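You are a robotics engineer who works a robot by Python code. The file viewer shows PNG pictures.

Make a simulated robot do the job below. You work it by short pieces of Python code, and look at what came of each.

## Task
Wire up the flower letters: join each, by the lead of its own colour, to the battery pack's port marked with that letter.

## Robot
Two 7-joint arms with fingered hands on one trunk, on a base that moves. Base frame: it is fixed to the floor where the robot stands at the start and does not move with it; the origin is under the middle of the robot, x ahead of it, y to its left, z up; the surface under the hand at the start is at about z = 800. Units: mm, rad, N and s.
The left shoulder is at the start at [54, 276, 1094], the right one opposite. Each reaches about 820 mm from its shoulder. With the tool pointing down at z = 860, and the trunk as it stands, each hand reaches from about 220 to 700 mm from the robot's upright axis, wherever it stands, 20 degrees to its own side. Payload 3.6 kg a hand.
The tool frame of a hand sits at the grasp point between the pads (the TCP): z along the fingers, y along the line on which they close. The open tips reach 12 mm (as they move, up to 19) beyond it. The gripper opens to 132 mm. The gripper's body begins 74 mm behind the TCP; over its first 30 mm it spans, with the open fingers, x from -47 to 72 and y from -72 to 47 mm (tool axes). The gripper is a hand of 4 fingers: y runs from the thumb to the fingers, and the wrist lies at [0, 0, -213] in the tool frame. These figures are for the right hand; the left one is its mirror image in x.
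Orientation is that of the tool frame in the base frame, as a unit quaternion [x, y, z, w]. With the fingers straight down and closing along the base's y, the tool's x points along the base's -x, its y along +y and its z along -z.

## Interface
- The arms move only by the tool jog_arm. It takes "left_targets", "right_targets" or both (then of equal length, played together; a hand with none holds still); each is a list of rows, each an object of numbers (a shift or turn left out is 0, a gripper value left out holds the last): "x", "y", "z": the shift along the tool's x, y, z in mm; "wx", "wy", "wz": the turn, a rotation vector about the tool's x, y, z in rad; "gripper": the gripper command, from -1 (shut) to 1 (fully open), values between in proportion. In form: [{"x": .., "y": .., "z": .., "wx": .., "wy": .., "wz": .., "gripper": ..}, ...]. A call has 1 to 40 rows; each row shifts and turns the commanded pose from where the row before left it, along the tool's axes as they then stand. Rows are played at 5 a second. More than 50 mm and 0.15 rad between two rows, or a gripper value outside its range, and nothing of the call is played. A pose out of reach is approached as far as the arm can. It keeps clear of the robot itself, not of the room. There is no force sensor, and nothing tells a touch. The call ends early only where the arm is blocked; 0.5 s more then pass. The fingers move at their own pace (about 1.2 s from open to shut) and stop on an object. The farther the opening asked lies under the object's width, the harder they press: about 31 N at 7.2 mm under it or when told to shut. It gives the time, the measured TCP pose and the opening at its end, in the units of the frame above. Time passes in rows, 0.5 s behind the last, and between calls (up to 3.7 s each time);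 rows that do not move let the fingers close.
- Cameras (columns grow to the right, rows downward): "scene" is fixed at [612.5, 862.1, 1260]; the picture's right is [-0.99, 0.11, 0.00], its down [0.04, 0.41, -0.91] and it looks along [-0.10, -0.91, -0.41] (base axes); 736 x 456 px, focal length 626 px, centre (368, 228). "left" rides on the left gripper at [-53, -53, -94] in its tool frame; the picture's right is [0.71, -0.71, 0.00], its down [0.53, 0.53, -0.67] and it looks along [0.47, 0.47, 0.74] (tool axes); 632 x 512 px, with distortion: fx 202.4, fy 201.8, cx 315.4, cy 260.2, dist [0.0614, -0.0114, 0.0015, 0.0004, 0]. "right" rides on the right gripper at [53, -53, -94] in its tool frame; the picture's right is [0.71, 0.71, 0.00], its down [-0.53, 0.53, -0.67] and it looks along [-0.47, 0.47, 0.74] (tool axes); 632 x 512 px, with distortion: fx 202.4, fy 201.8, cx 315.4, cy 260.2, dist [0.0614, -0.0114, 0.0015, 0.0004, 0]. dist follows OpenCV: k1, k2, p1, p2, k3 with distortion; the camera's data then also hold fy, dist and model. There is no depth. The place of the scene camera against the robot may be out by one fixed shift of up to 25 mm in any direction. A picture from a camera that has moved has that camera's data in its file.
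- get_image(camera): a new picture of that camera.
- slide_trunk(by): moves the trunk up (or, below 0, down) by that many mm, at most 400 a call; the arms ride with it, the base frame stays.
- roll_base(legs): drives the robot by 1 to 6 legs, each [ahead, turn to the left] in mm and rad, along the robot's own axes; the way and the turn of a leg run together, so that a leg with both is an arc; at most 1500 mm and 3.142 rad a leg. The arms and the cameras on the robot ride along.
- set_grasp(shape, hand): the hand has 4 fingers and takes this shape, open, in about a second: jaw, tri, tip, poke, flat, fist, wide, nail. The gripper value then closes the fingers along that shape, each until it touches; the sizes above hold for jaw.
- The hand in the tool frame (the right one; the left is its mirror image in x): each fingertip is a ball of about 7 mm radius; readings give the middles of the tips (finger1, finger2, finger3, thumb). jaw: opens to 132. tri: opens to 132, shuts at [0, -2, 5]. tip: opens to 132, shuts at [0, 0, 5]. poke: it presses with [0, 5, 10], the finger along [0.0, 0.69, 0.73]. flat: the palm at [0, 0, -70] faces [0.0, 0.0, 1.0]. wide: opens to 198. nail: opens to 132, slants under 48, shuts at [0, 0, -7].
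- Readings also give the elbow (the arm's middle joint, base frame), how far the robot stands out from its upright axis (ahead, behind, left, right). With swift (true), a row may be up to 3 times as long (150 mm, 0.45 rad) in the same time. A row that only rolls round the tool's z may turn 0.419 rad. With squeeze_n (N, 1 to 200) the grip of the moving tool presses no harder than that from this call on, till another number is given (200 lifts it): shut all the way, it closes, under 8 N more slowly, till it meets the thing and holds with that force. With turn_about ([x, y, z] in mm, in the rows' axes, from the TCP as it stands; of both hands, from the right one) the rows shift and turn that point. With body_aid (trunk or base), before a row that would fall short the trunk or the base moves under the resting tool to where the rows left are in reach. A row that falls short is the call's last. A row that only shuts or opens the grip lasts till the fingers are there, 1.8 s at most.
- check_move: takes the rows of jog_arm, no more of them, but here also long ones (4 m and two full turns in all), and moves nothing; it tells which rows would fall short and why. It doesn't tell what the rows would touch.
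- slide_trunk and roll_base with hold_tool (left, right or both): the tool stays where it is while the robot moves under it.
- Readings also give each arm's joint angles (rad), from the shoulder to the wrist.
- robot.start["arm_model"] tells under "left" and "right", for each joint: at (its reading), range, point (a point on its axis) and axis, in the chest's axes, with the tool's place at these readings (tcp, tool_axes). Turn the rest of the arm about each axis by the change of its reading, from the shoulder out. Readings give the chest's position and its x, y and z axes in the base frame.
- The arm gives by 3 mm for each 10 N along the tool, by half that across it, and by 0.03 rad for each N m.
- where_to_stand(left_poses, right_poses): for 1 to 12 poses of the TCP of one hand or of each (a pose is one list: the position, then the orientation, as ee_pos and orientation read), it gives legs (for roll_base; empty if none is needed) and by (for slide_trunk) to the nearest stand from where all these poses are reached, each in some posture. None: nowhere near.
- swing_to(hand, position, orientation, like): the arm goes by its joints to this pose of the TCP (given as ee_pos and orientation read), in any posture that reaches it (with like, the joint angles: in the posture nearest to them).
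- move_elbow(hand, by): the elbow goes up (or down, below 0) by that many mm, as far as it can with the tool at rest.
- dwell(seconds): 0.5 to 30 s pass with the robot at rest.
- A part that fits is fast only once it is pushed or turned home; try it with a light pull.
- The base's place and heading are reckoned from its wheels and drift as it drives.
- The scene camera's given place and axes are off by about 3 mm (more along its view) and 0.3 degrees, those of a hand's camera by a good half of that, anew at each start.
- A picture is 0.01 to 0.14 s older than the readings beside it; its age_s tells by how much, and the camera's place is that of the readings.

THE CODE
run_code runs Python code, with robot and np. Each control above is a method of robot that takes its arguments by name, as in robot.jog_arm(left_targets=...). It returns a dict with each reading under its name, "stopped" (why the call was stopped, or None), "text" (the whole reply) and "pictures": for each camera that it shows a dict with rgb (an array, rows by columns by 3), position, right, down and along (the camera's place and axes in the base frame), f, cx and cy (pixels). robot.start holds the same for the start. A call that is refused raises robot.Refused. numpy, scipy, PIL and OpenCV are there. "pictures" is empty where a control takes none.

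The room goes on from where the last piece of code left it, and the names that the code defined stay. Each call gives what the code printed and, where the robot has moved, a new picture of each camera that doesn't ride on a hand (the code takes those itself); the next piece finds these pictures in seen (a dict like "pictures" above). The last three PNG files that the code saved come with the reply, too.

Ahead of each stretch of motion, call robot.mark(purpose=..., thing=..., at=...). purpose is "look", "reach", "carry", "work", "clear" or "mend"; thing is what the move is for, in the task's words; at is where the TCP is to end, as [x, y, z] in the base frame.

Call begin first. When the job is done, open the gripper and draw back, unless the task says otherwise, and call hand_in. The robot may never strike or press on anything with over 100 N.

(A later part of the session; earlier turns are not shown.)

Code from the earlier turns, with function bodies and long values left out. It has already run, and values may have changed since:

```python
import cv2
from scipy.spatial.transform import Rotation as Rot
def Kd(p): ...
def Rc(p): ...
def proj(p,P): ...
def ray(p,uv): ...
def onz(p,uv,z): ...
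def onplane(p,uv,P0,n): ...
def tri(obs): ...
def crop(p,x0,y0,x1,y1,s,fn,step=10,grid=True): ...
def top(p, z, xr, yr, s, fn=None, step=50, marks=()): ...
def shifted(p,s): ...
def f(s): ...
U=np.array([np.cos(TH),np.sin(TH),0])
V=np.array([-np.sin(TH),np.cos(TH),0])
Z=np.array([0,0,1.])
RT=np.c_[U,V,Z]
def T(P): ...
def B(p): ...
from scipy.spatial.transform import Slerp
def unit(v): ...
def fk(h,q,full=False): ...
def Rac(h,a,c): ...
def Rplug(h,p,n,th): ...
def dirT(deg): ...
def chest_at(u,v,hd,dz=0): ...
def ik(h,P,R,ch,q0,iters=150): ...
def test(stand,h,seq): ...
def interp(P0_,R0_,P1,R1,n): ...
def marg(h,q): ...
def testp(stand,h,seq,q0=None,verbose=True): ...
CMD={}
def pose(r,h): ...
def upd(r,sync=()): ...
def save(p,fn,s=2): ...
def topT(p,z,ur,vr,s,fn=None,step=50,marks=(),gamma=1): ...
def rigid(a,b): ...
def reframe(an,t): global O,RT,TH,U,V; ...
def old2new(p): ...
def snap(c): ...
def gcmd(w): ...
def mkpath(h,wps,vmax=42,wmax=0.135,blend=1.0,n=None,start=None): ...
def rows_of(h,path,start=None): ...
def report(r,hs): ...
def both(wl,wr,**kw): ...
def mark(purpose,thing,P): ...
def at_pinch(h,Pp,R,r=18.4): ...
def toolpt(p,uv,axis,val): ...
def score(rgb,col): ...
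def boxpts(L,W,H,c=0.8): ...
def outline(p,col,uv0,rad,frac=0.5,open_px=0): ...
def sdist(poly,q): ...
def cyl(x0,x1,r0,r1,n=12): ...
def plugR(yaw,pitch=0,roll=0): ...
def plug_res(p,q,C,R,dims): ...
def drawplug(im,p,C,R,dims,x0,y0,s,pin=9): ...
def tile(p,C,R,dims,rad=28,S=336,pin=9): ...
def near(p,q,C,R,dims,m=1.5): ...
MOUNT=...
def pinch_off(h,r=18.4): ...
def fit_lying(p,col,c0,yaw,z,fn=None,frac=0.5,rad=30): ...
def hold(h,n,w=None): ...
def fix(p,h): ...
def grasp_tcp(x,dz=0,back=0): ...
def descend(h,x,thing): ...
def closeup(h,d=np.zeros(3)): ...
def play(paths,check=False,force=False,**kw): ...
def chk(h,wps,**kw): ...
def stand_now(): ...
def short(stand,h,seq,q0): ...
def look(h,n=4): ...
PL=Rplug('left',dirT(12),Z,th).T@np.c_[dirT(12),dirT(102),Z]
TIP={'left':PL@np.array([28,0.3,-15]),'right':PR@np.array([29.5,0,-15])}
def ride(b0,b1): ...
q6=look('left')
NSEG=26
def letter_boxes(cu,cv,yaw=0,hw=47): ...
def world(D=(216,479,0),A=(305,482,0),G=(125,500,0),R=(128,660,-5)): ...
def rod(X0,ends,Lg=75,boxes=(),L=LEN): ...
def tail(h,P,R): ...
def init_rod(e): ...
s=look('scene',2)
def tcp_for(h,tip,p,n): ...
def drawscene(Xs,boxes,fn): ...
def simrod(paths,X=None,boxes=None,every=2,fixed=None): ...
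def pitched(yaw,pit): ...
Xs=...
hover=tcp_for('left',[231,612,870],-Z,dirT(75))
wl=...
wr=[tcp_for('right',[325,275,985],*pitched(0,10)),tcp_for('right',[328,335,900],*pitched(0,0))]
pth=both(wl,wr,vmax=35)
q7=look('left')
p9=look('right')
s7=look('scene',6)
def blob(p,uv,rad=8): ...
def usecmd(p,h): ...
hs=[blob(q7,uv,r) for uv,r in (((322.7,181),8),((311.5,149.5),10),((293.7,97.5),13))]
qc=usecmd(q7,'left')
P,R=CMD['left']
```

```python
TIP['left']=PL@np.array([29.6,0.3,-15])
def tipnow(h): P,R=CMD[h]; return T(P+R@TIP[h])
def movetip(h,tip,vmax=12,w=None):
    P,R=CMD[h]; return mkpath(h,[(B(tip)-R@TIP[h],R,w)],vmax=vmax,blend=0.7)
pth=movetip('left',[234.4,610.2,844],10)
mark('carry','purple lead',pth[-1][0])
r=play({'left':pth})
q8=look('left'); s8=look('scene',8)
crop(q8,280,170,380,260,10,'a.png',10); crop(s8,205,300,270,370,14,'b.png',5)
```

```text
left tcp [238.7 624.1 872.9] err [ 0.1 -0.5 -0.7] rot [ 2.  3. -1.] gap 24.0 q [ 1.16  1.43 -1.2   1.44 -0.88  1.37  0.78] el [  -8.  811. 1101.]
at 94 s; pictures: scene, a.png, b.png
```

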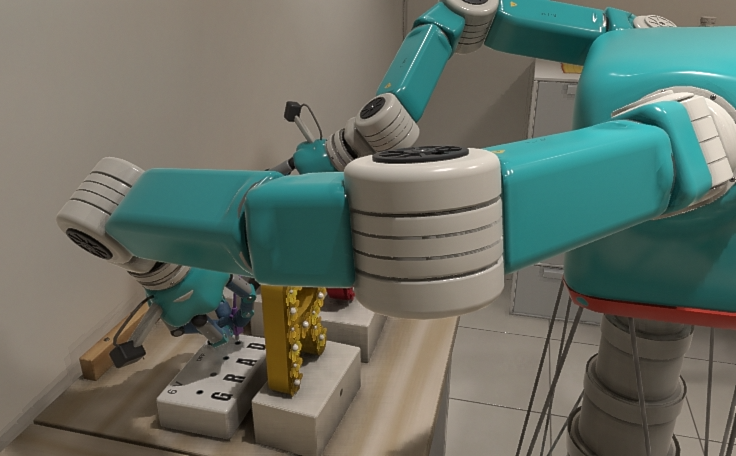

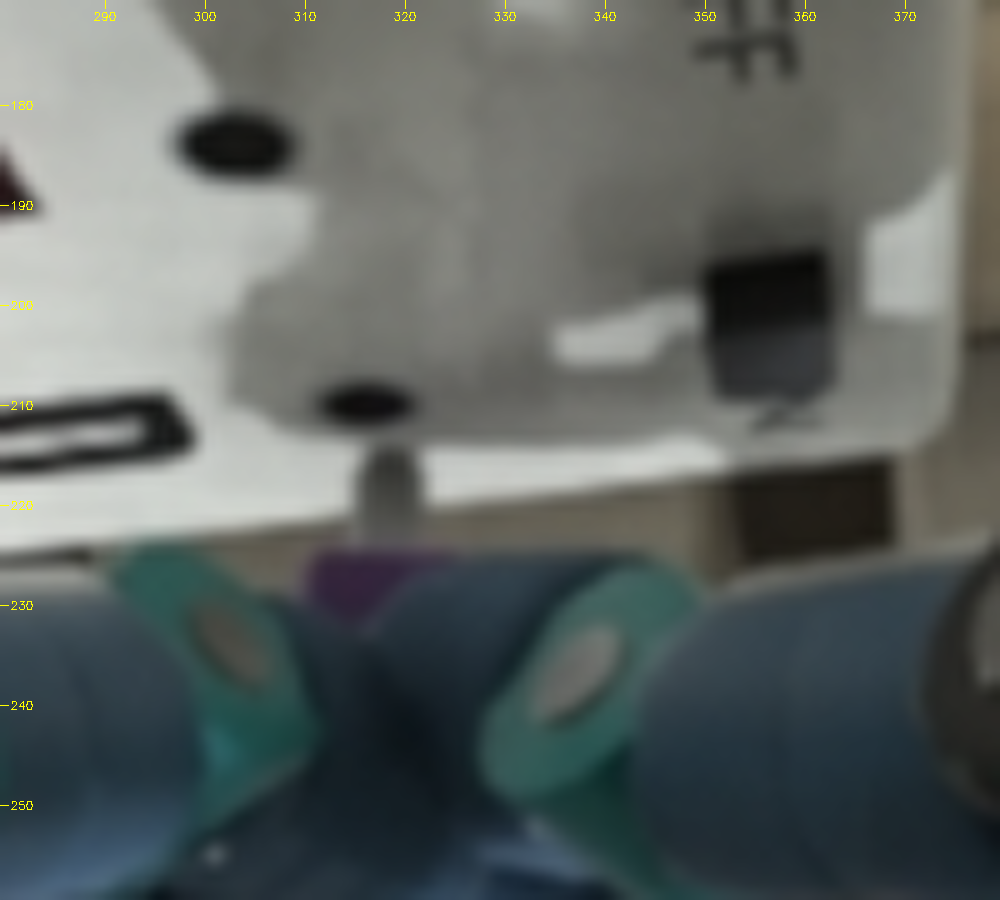

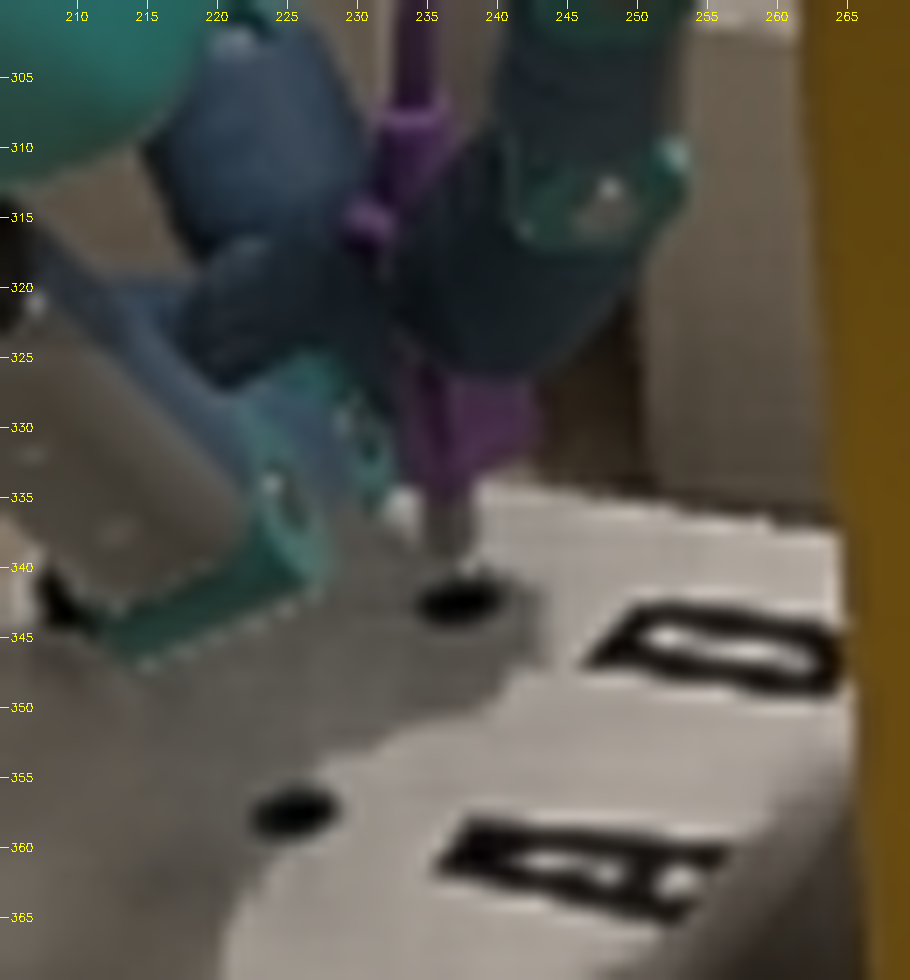

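```python
def jac(p,X):
    return np.array([(proj(p,X+RT[:,k]*0.5)[0]-proj(p,X-RT[:,k]*0.5)[0]) for k in range(3)]).T
def relsolve(X,obs):
    A=np.vstack([jac(p,X)*np.array(w)[:,None] for p,a,b,w in obs]); y=np.concatenate([(np.array(b)-a)*np.array(w) for p,a,b,w in obs])
    d=np.linalg.lstsq(A,y,rcond=None)[0]; print('d',d.round(2),'res',(A@d-y).round(2),'sd',np.sqrt(np.diag(np.linalg.inv(A.T@A))).round(2)); return d
hL=blob(q8,(316,210),7)[0]; hS=blob(s8,(237.3,342.5),4)[0]; print(hL,hS)
d=relsolve(B(tipnow('left')),[(q8,(318.4,214.4),hL,(4,2.5)),(s8,(236.5,339.3),hS,(4,2))])
qc=usecmd(q8,'left'); print(T(onz(qc,hL,840)),T(onz(qc,blob(q8,(303,184),9)[0],840)),tipnow('left'))
```

```text
[316.2 210. ] [237.3 342.6]
d [-1.3  1.2 -3. ] res [-0.1 -0.3 -0.  -0.7] sd [0.2 0.5 0.4]
[233.3 610.4 840. ] [233.7 640.6 840. ] [234.4 610.2 844. ]
at 94 s; pictures: none, as the robot has not moved
```

```python
t0=tipnow('left'); P,R=CMD['left']; dl=U*d[0]+V*d[1]*0.9
pth=[(P+dl,R,0),(P+dl-Z*1.5,R,0),(P+dl-Z*3.5,R,0),(P+dl-Z*5.5,R,0),(P+dl-Z*7,R,0)]
mark('work','purple lead into port D',pth[-1][0])
r=play({'left':pth}); print(r['left_fingertips'])
q9=look('left'); s9=look('scene',8)
crop(q9,280,170,380,260,10,'a.png',10); crop(s9,205,300,270,370,14,'b.png',5)
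print(blob(q8,(303,184),9)[0],blob(q9,(302,193),9)[0], T(onz(usecmd(q9,'left'),blob(q9,(302,193),9)[0],840)))
```

```text
left tcp [238.1 626.3 868. ] err [0.9 0.6 1.4] rot [-1.  2. -1.] gap 23.8 q [ 1.15  1.43 -1.2   1.44 -0.88  1.36  0.77] el [  -7.  813. 1099.]
[[-0.7, -0.7, -4.4], [0.9, 13.9, 2.2], [15.8, -0.1, 2.2], [-0.5, -6.4, -1.1]]
[303.5 184. ] [305.3 194.5] [233.7 641.9 840. ]
at 97 s; pictures: scene, a.png, b.png
```

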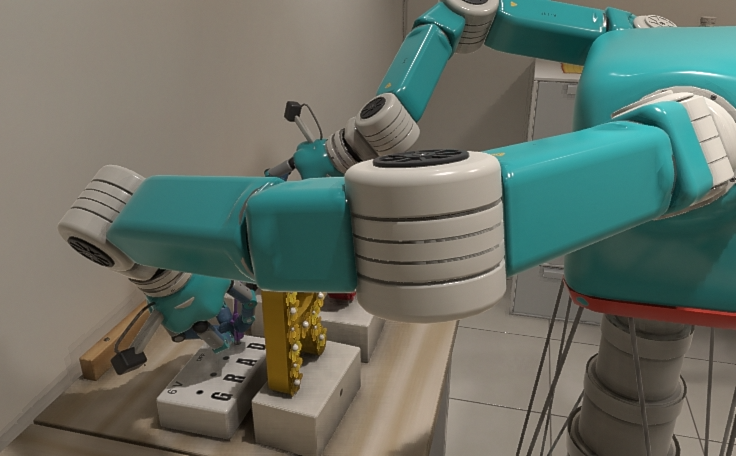

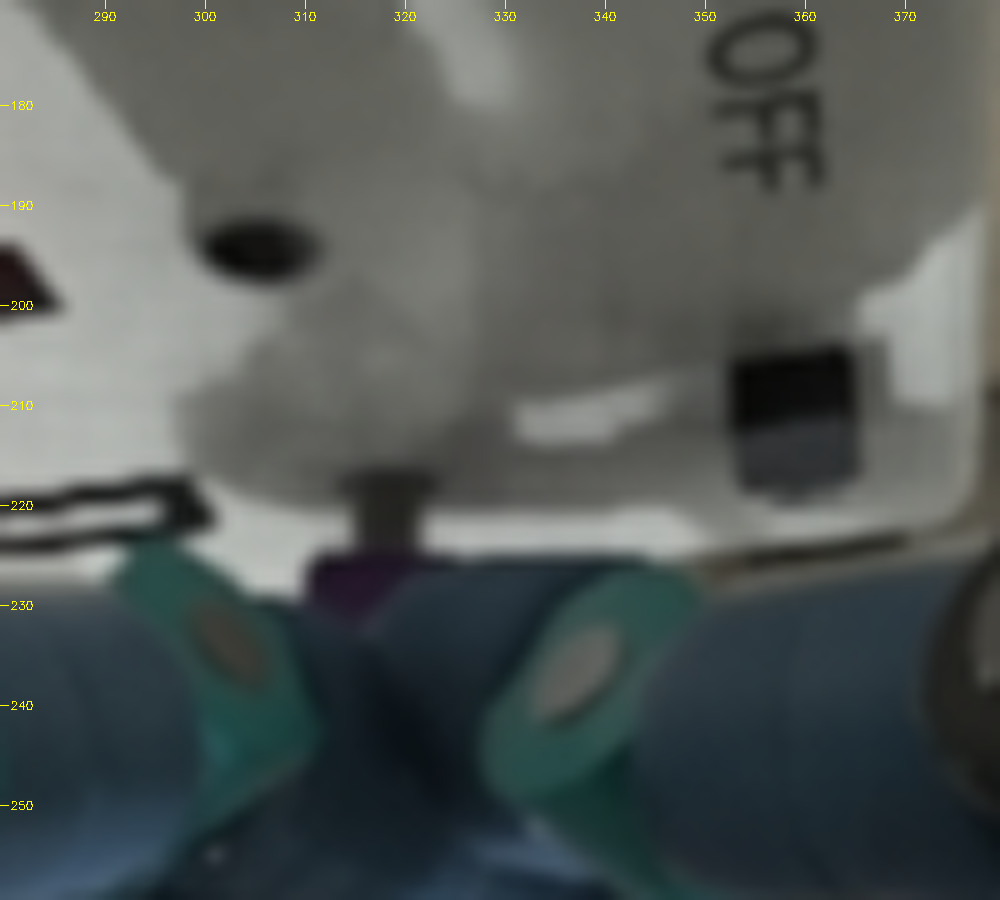

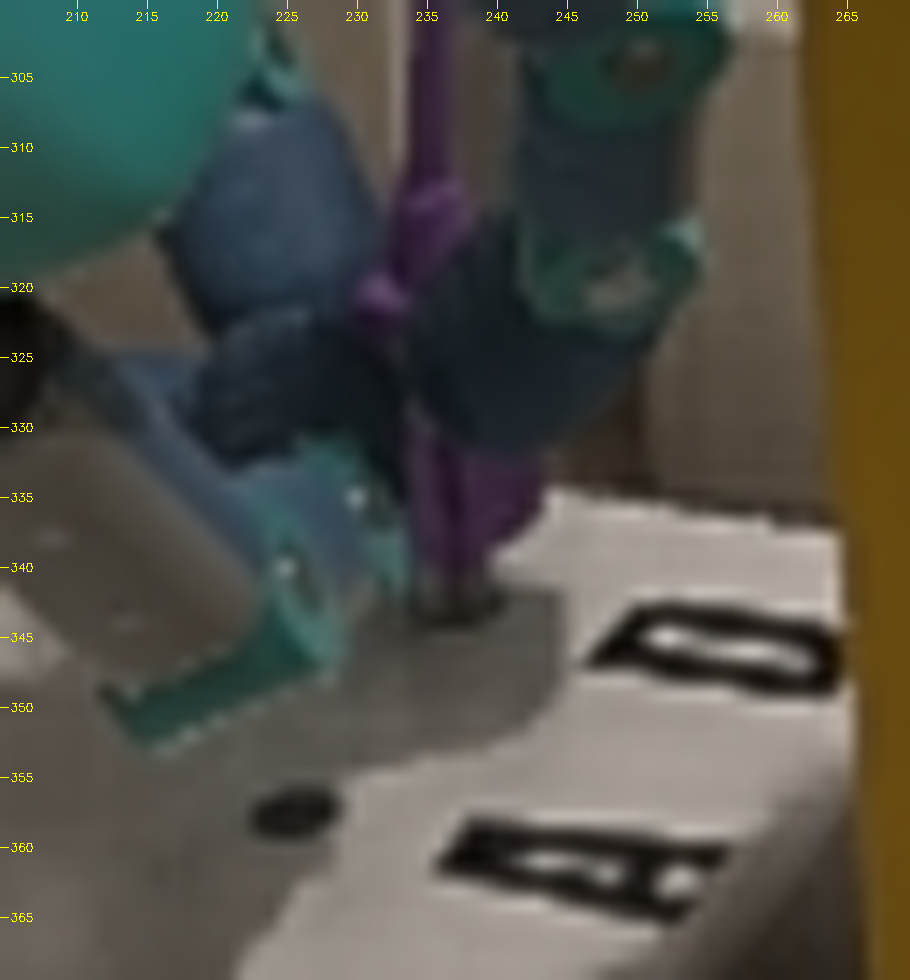

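```python
P,R=CMD['left']
pth=[(P-Z*z,R,0) for z in (1.5,3.5,5.5,7.5,9,9.7)]
mark('work','purple lead into port D',pth[-1][0])
r=play({'left':pth}); print(r['left_fingertips'])
q10=look('left'); s10=look('scene',8)
crop(q10,280,170,380,260,10,'a.png',10); crop(s10,205,300,270,370,14,'b.png',5)
hA=blob(q10,(304,208),9)[0]; print(hA,T(onz(usecmd(q10,'left'),hA,840)),tipnow('left'))
```

```text
left tcp [236.9 626.3 859.6] err [-0.3  0.6  2.7] rot [-4. -1.  0.] gap 23.8 q [ 1.13  1.43 -1.2   1.43 -0.88  1.35  0.76] el [  -7.  811. 1096.]
[[-0.7, -0.7, -4.4], [0.9, 13.9, 2.2], [15.8, -0.1, 2.2], [-0.5, -6.4, -1.1]]
[305.2 205.9] [235.1 646.1 840. ] [233.1 611.3 827.3]
at 100 s; pictures: scene, a.png, b.png
```

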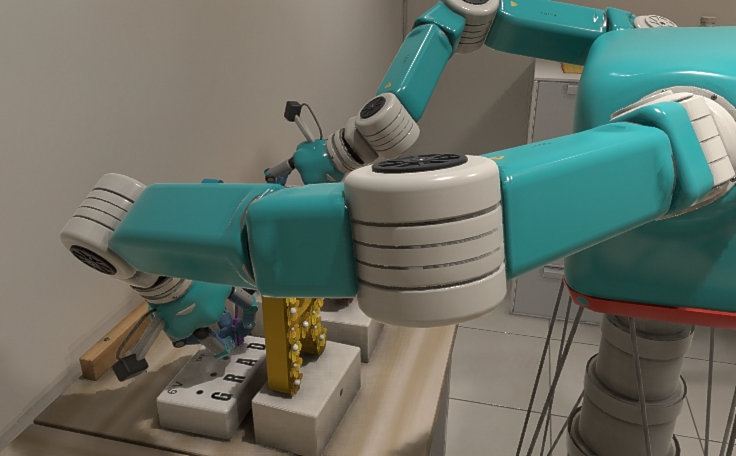

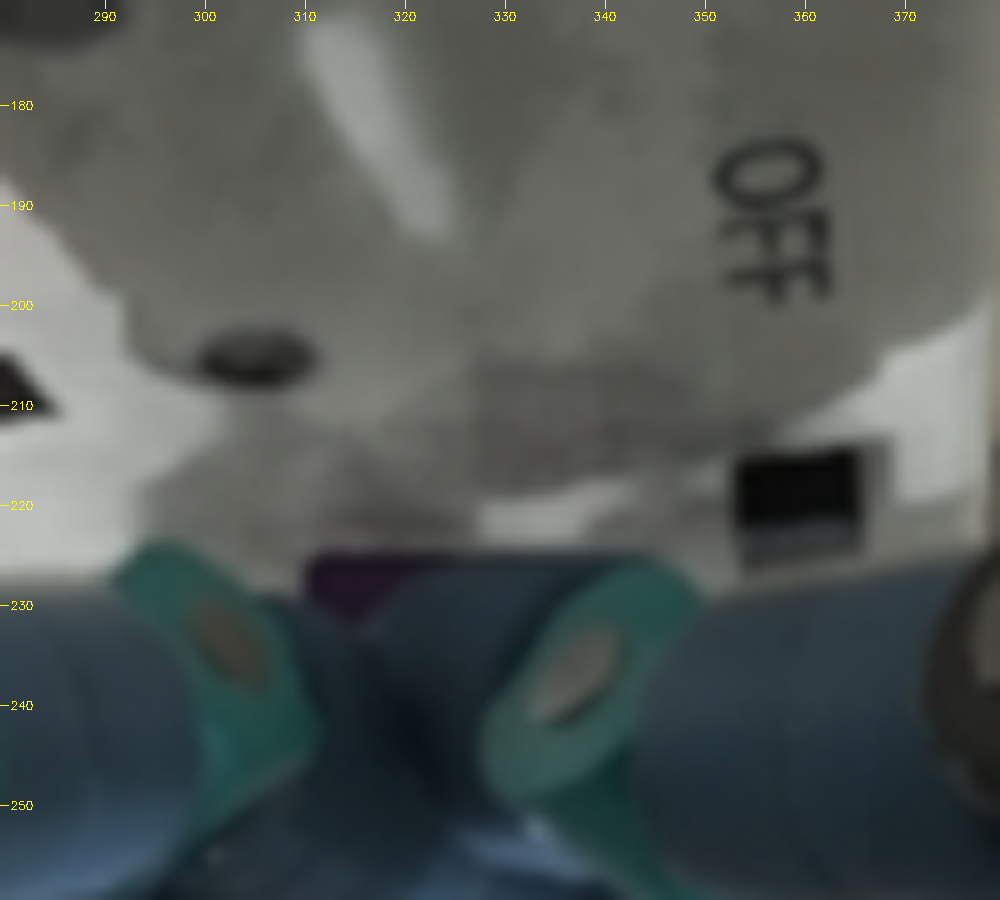

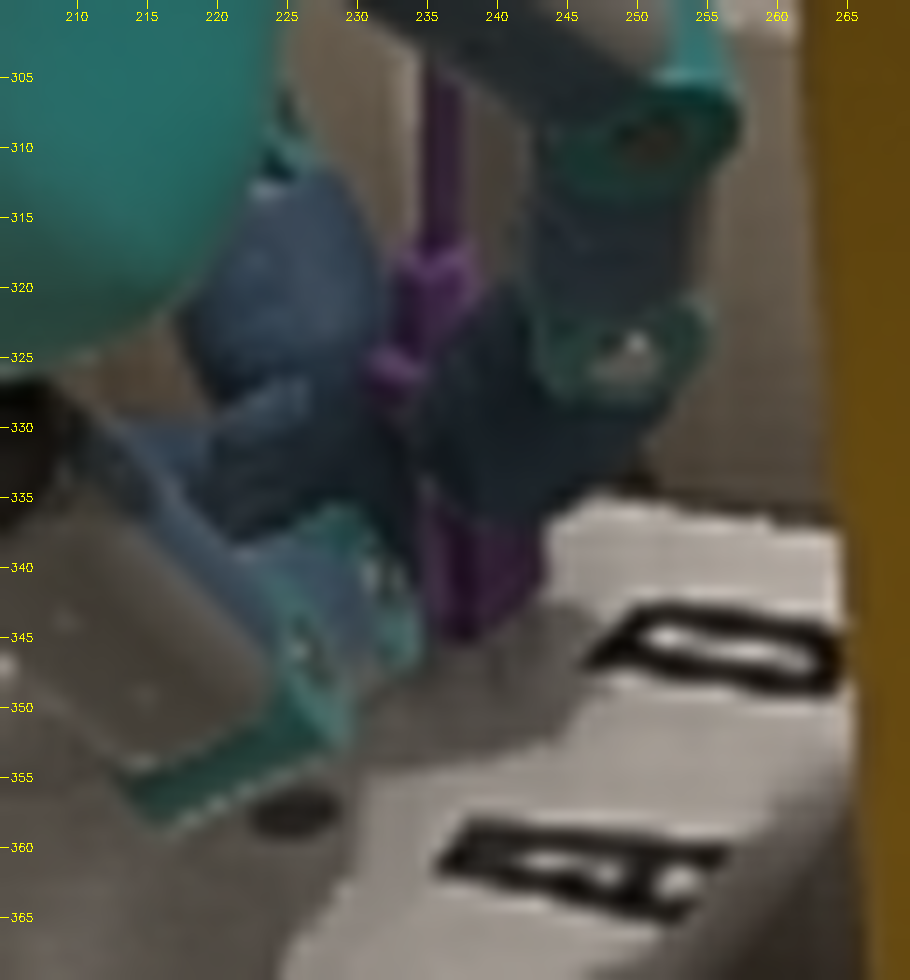

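```python
P,R=CMD['left']
pth=[(P-Z*z,R,0) for z in (1.2,2.4)]
mark('work','purple lead into port D',pth[-1][0])
r=play({'left':pth}); print(r['left_fingertips'])
q11=look('left'); s11=look('scene',8)
crop(q11,280,170,380,260,10,'a.png',10); crop(s11,205,300,270,370,14,'b.png',5)
hA=blob(q11,(305,206),9)[0]; print(hA,T(onz(usecmd(q11,'left'),hA,840)),tipnow('left'))
```

```text
left tcp [237.2 626.5 859.4] err [-0.1  0.8  4.9] rot [-4. -1.  0.] gap 23.8 q [ 1.13  1.42 -1.2   1.43 -0.88  1.35  0.75] el [  -5.  813. 1096.]
[[-0.7, -0.7, -4.4], [0.9, 13.9, 2.2], [15.8, -0.1, 2.2], [-0.5, -6.4, -1.1]]
[304.7 206.5] [236.  649.5 840. ] [233.1 611.3 824.9]
at 104 s; pictures: scene, a.png, b.png
```

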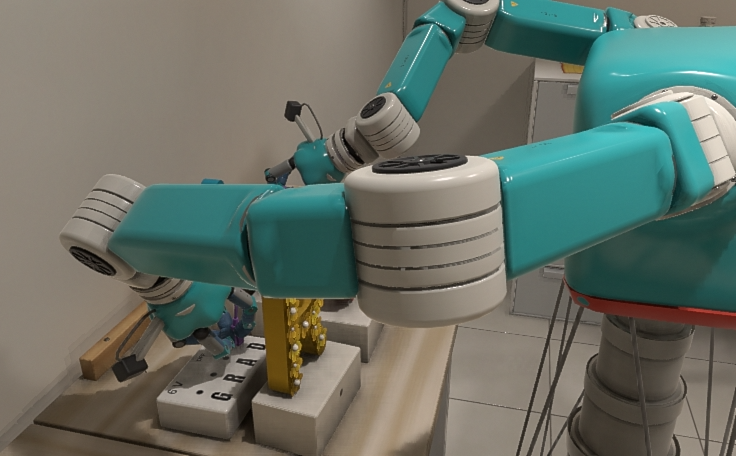

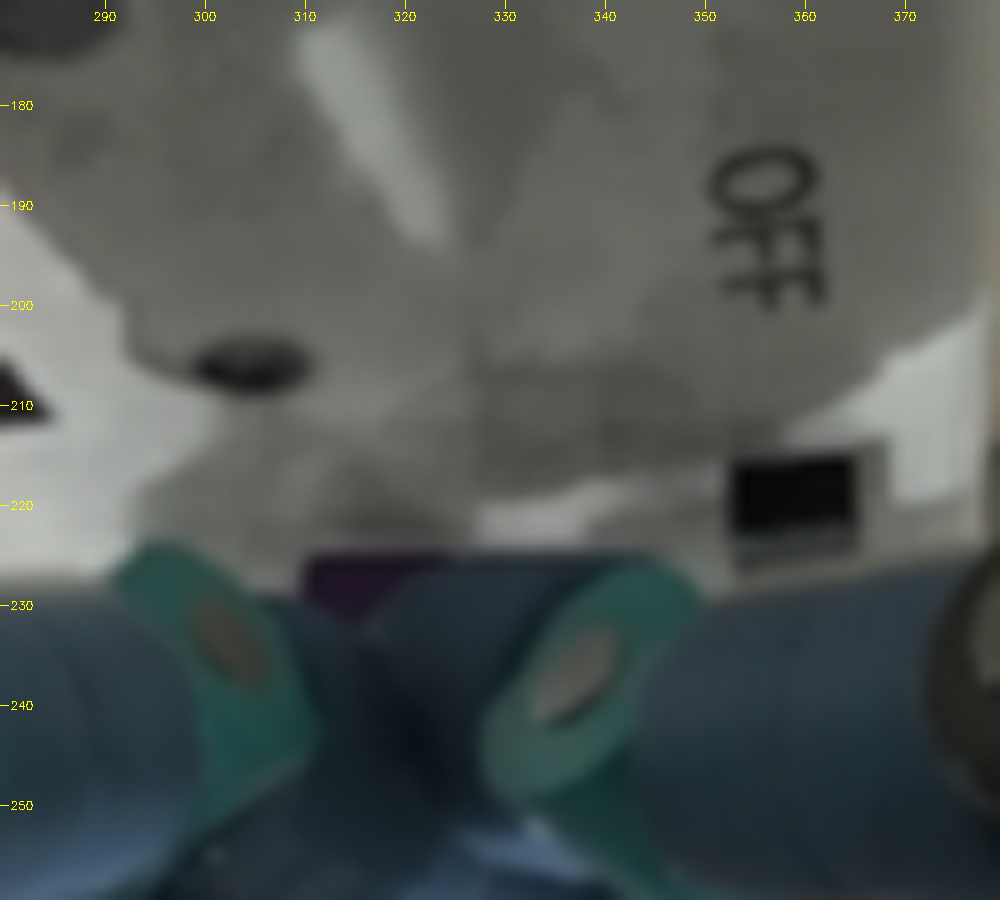

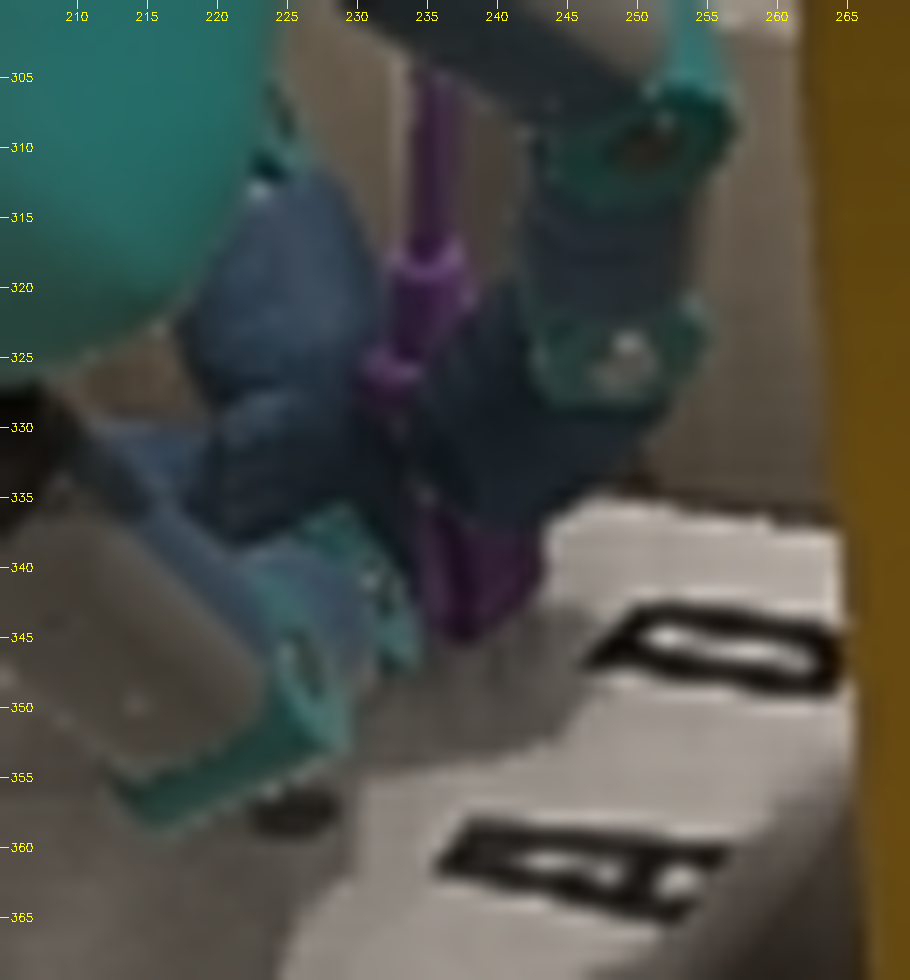

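```python
P,R=CMD['left']
pth=[(P+Z*z,R,0) for z in (2.5,5,6.4)]
mark('work','purple lead in port D',pth[-1][0])
r=play({'left':pth})
q12=look('left'); s12=look('scene',8)
crop(q12,280,170,380,260,10,'a.png',10); crop(s12,205,300,270,370,14,'b.png',5)
hA=blob(q12,(305,205),9)[0]; print(hA,T(onz(usecmd(q12,'left'),hA,840)),tipnow('left'), blob(s12,(199,391.5),5),blob(s8,(199,391.5),5))
```

```text
left tcp [237.1 626.7 859.6] err [-0.2  1.  -1.3] rot [-0.  4. -1.] gap 24.2 q [ 1.13  1.43 -1.2   1.43 -0.88  1.35  0.76] el [  -8.  811. 1094.]
[305.3 206.2] [233.  639.3 840. ] [233.1 611.3 831.3] (array([199.3, 391.7]), array([6.4, 3.8])) (array([199.3, 391.7]), array([6.1, 3.6]))
at 106 s; pictures: scene, a.png, b.png
```

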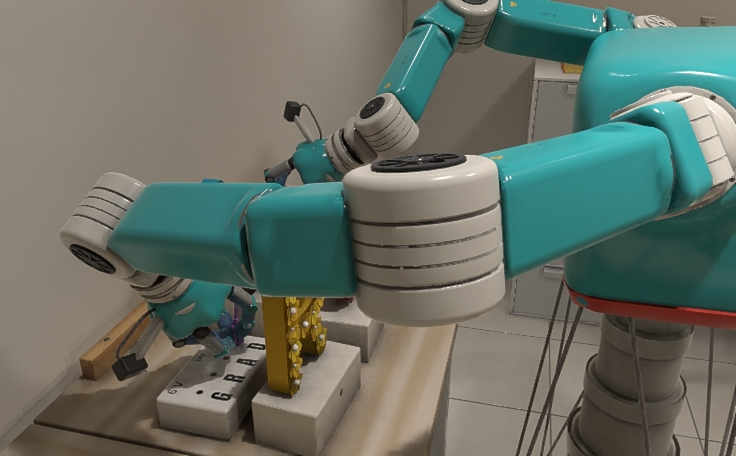

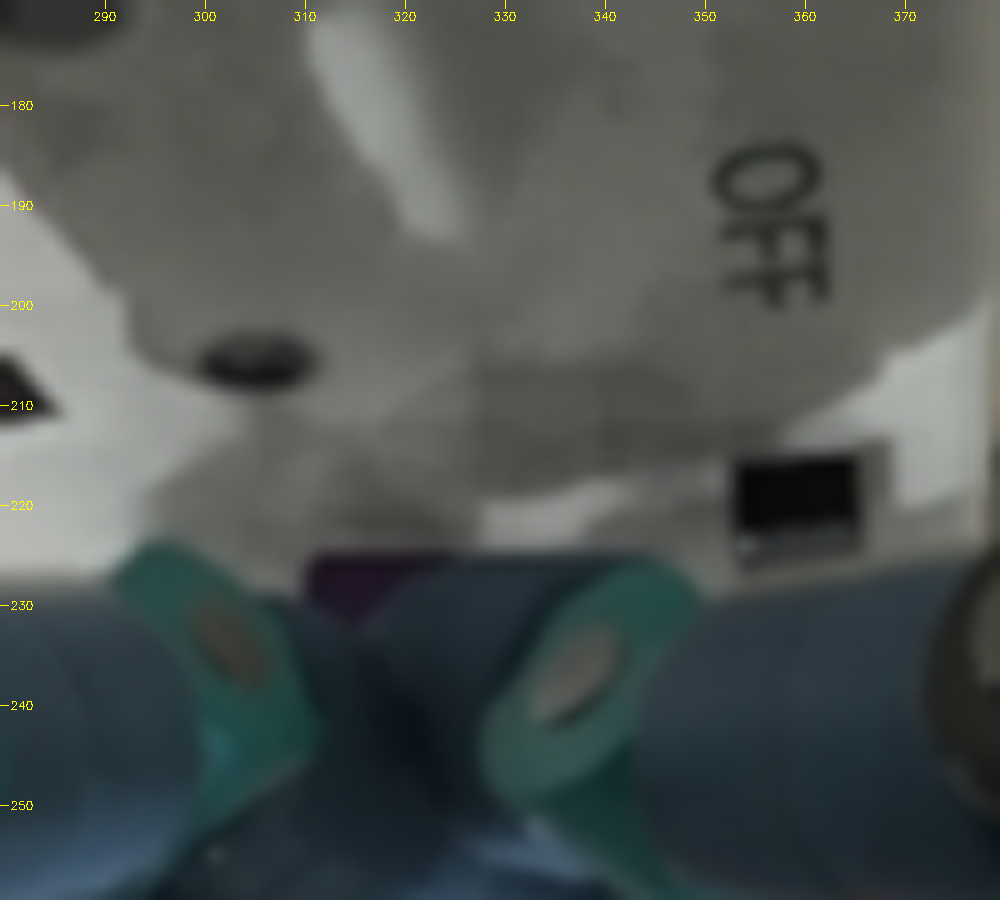

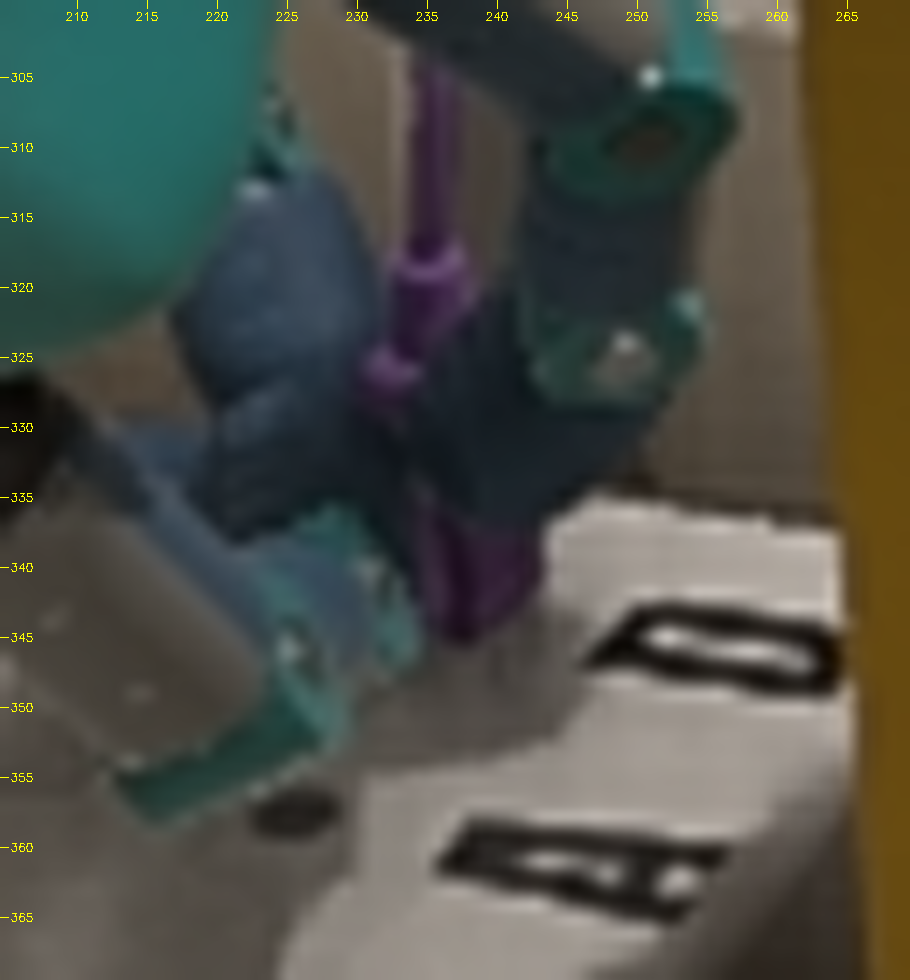

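```python
qc=usecmd(q8,'left')
print('switch',[T(onz(qc,uv,840)) for uv in ((350,196),(362,194.5))])
for z in (844,845.5,847): print(z,[T(onz(qc,uv,z))[:2] for uv in ((350.3,202.5),(362.5,201),(351,209.5),(363,208.5))])
P,R=q12['tcp']; P=B([237.1,626,860.2])
for w in (15,23,26,34):
    r_=w/2+7; print(w,T(P+R@np.array([0,-r_,5.3])),T(P+R@np.array([-r_,0,5.3])))
for z in (980,985):
    print(z,[T(onz(q6,uv,z))[:2] for uv in ((43.5,175.3),(46,199),(100,183),(100,211))])
print('A top',[T(onz(q6,uv,984))[:2] for uv in ((76,69.5),(79,101),(88,72))])
X,e=tri([(q6,(43.5,175.3)),(s,(256,197))]); print(T(X),e)
```

```text
switch [array([258.1, 621.8, 840. ]), array([265.3, 621.5, 840. ])]
844 [array([258. , 620.9]), array([265.4, 620.6]), array([257.6, 612. ]), array([265.4, 611.3])]
845.5 [array([258.2, 623.4]), array([265.4, 623.2]), array([257.8, 614.8]), array([265.4, 614. ])]
847 [array([258.4, 625.9]), array([265.4, 625.7]), array([258. , 617.5]), array([265.4, 616.8])]
15 [248.5 628.8 850.2] [228.7 634.2 850.2]
23 [251.8 630.4 848.6] [226.6 637.2 848.6]
26 [253.1 630.9 848. ] [225.8 638.4 848.1]
34 [256.4 632.5 846.5] [223.7 641.4 846.5]
980 [array([238.2, 526.6]), array([216.9, 526.6]), array([242.4, 479.3]), array([216. , 480.5])]
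985 [array([238.8, 520.8]), array([217.9, 520.7]), array([242.8, 474.6]), array([217. , 475.7])]
A top [array([327.9, 488.7]), array([305.7, 488.1]), array([328.3, 479.7])]
[238.  520.6 984.7] [array([0.7, 1. ]), array([-0.7, -0.2])]
at 106 s; pictures: none, as the robot has not moved
```

```python
PORT={k:np.array([233.3,610.8+30*i,840]) for i,k in enumerate('DARG')}
fixD={'left':(PORT['D']+[0,0,34],Z)}
def sock(c,yaw,z=830,out=0): 
    a=np.radians(yaw); return np.array([c[0]-(34+out)*np.cos(a),c[1]-(34+out)*np.sin(a),z])
Dout=(216,412,17); Dfin=(216,435,7)
wr=[tcp_for('right',[215,350,880],*pitched(12,0)),tcp_for('right',sock(Dout,17,838,32),*pitched(17,0))]
pr=mkpath('right',wr,vmax=30)
print(chk('right',wr+[tcp_for('right',sock(Dout,17,830,-12),*pitched(17,0)),tcp_for('right',sock(Dout,17,860,60),*pitched(17,0))],vmax=30))
X0=Xs[-1]
e=[fixD['left'],tail('right',*CMD['right'])]
Xa=simrod(both(wl,[tcp_for('right',[328,335,900],*pitched(0,0))]),fixed=None)[-1] if False else None
Xi=np.array([np.interp(np.linspace(0,1,NSEG+1),[0,.15,.4,.65,.85,1],c) for c in zip(e[0][0],(225,600,930),(180,520,900),(170,430,865),(220,350,870),e[1][0])]).T
Xs=simrod({'right':pr},X=Xi,fixed=fixD); 
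pr2=mkpath('right',[tcp_for('right',sock(Dout,17,830,-11),*pitched(17,0))],start=pr[-1][:2])
Xs+=simrod({'right':pr2},X=Xs[-1],fixed=fixD,boxes=world(D=Dout))
drawscene(Xs,world(D=Dout),'a.png')
```

```text
every row is in reach
at 108 s; pictures: scene, a.png
```

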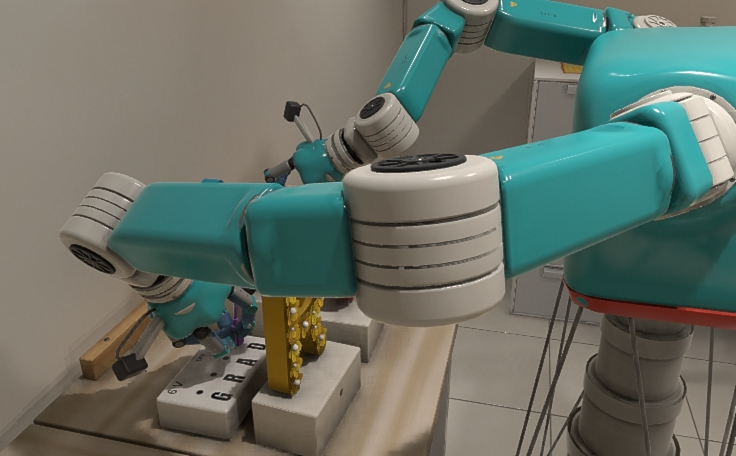

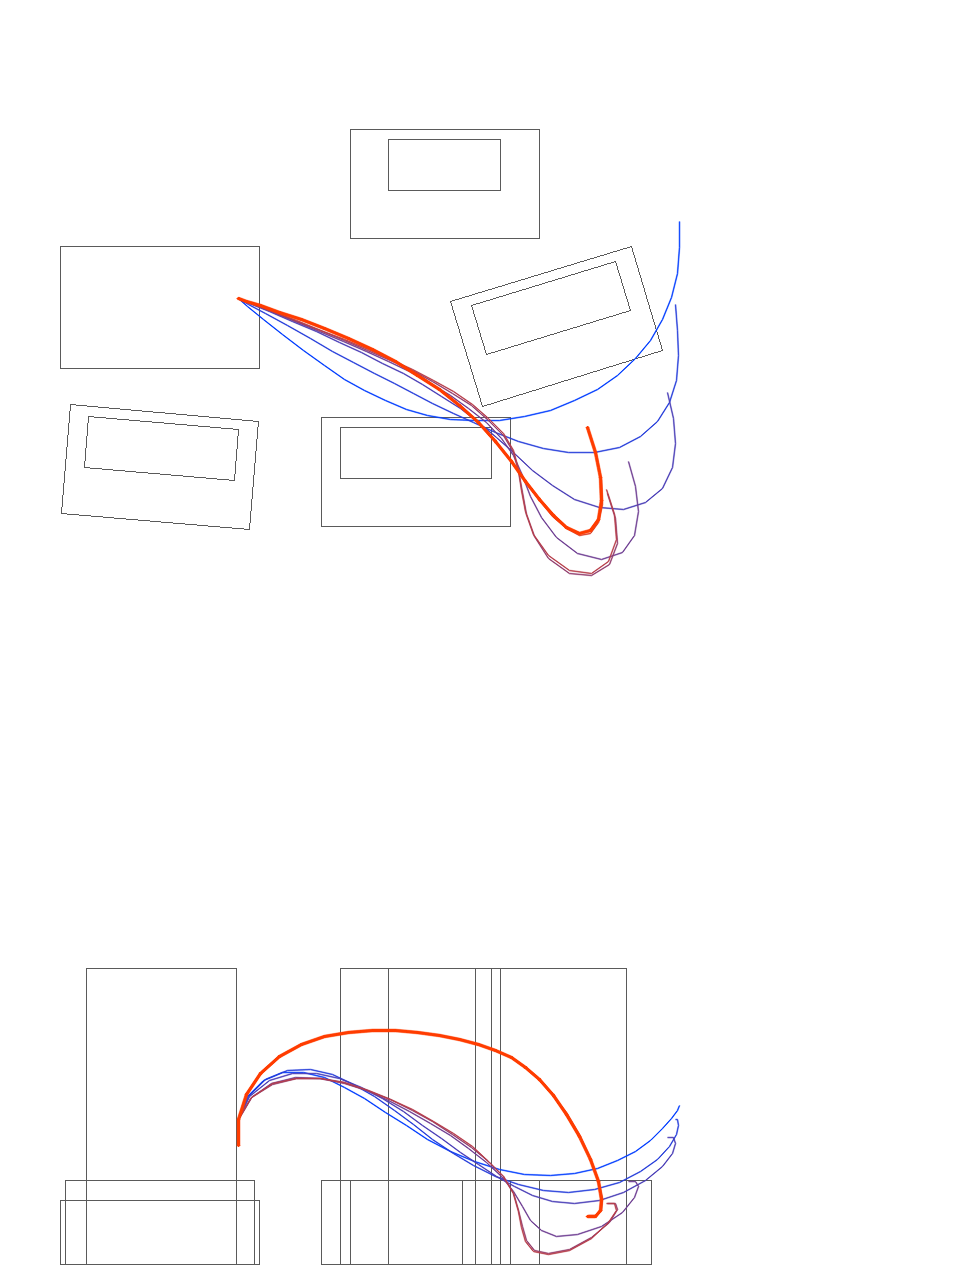

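```python
P,R=CMD['left']; a_=R[:,2]
rel=[(P-Z*0.6,R,16),(P-Z*0.6,R,26),(P-Z*0.3,R,26),(P+Z*4,R,26),(P+Z*12-a_*3,R,26),(P+Z*22-a_*12,R,32)]
mark('clear','purple lead in port D',rel[-1][0])
Rtop=Rac('left',-Z,V); preD=B([229,492,1028])
wl=[(P+Z*60-a_*45,R,45),(B([236,625,1030]),Slerp([0,1],Rot.from_matrix([R,Rtop]))(0.4).as_matrix(),64),(preD,Rtop,64)]
r=play({'left':rel})
mark('reach','letter D',preD)
r=play(both(wl,wr,vmax=36))
```

```text
left tcp [241.1 632.4 892.4] err [ 2.1  0.4 -0.6] rot [ 2.  5. -3.] gap 31.9 q [ 1.18  1.45 -1.18  1.42 -0.87  1.42  0.78] el [ -12.  814. 1107.]
left tcp [ 229.1  491.6 1026.2] err [ 0.1 -0.4 -1.8] rot [ 3.  5. -4.] gap 63.0 q [ 1.74  1.17 -1.25  1.69 -1.25  1.73  1.82] el [  61.  722. 1188.]
right tcp [125.3 384.8 851.5] err [ 0.6  0.7 -1.5] rot [-3. -1.  1.] gap 17.4 q [ 1.8   0.03 -1.71  1.87  0.53 -1.48 -1.85] el [  55.   96. 1102.]
at 118 s; pictures: scene
```

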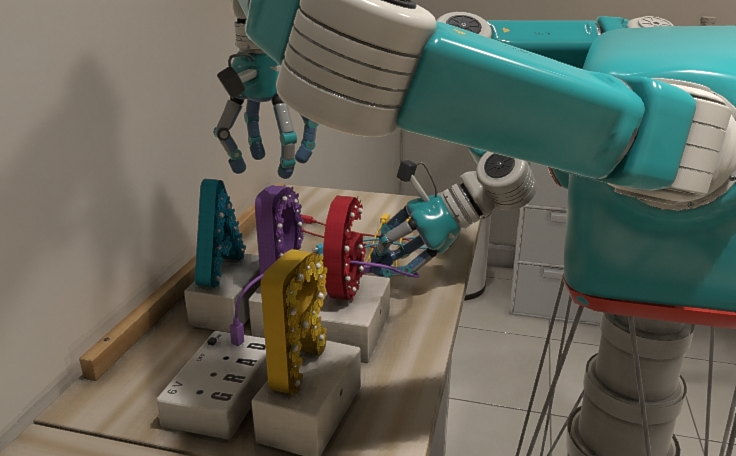

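```python
q13=look('left'); p13=look('right'); s13=look('scene',6)
save(q13,'a.png'); save(p13,'b.png'); crop(s13,150,130,450,420,4,'c.png',20)
```

```text
at 121 s; pictures: a.png, b.png, c.png
```

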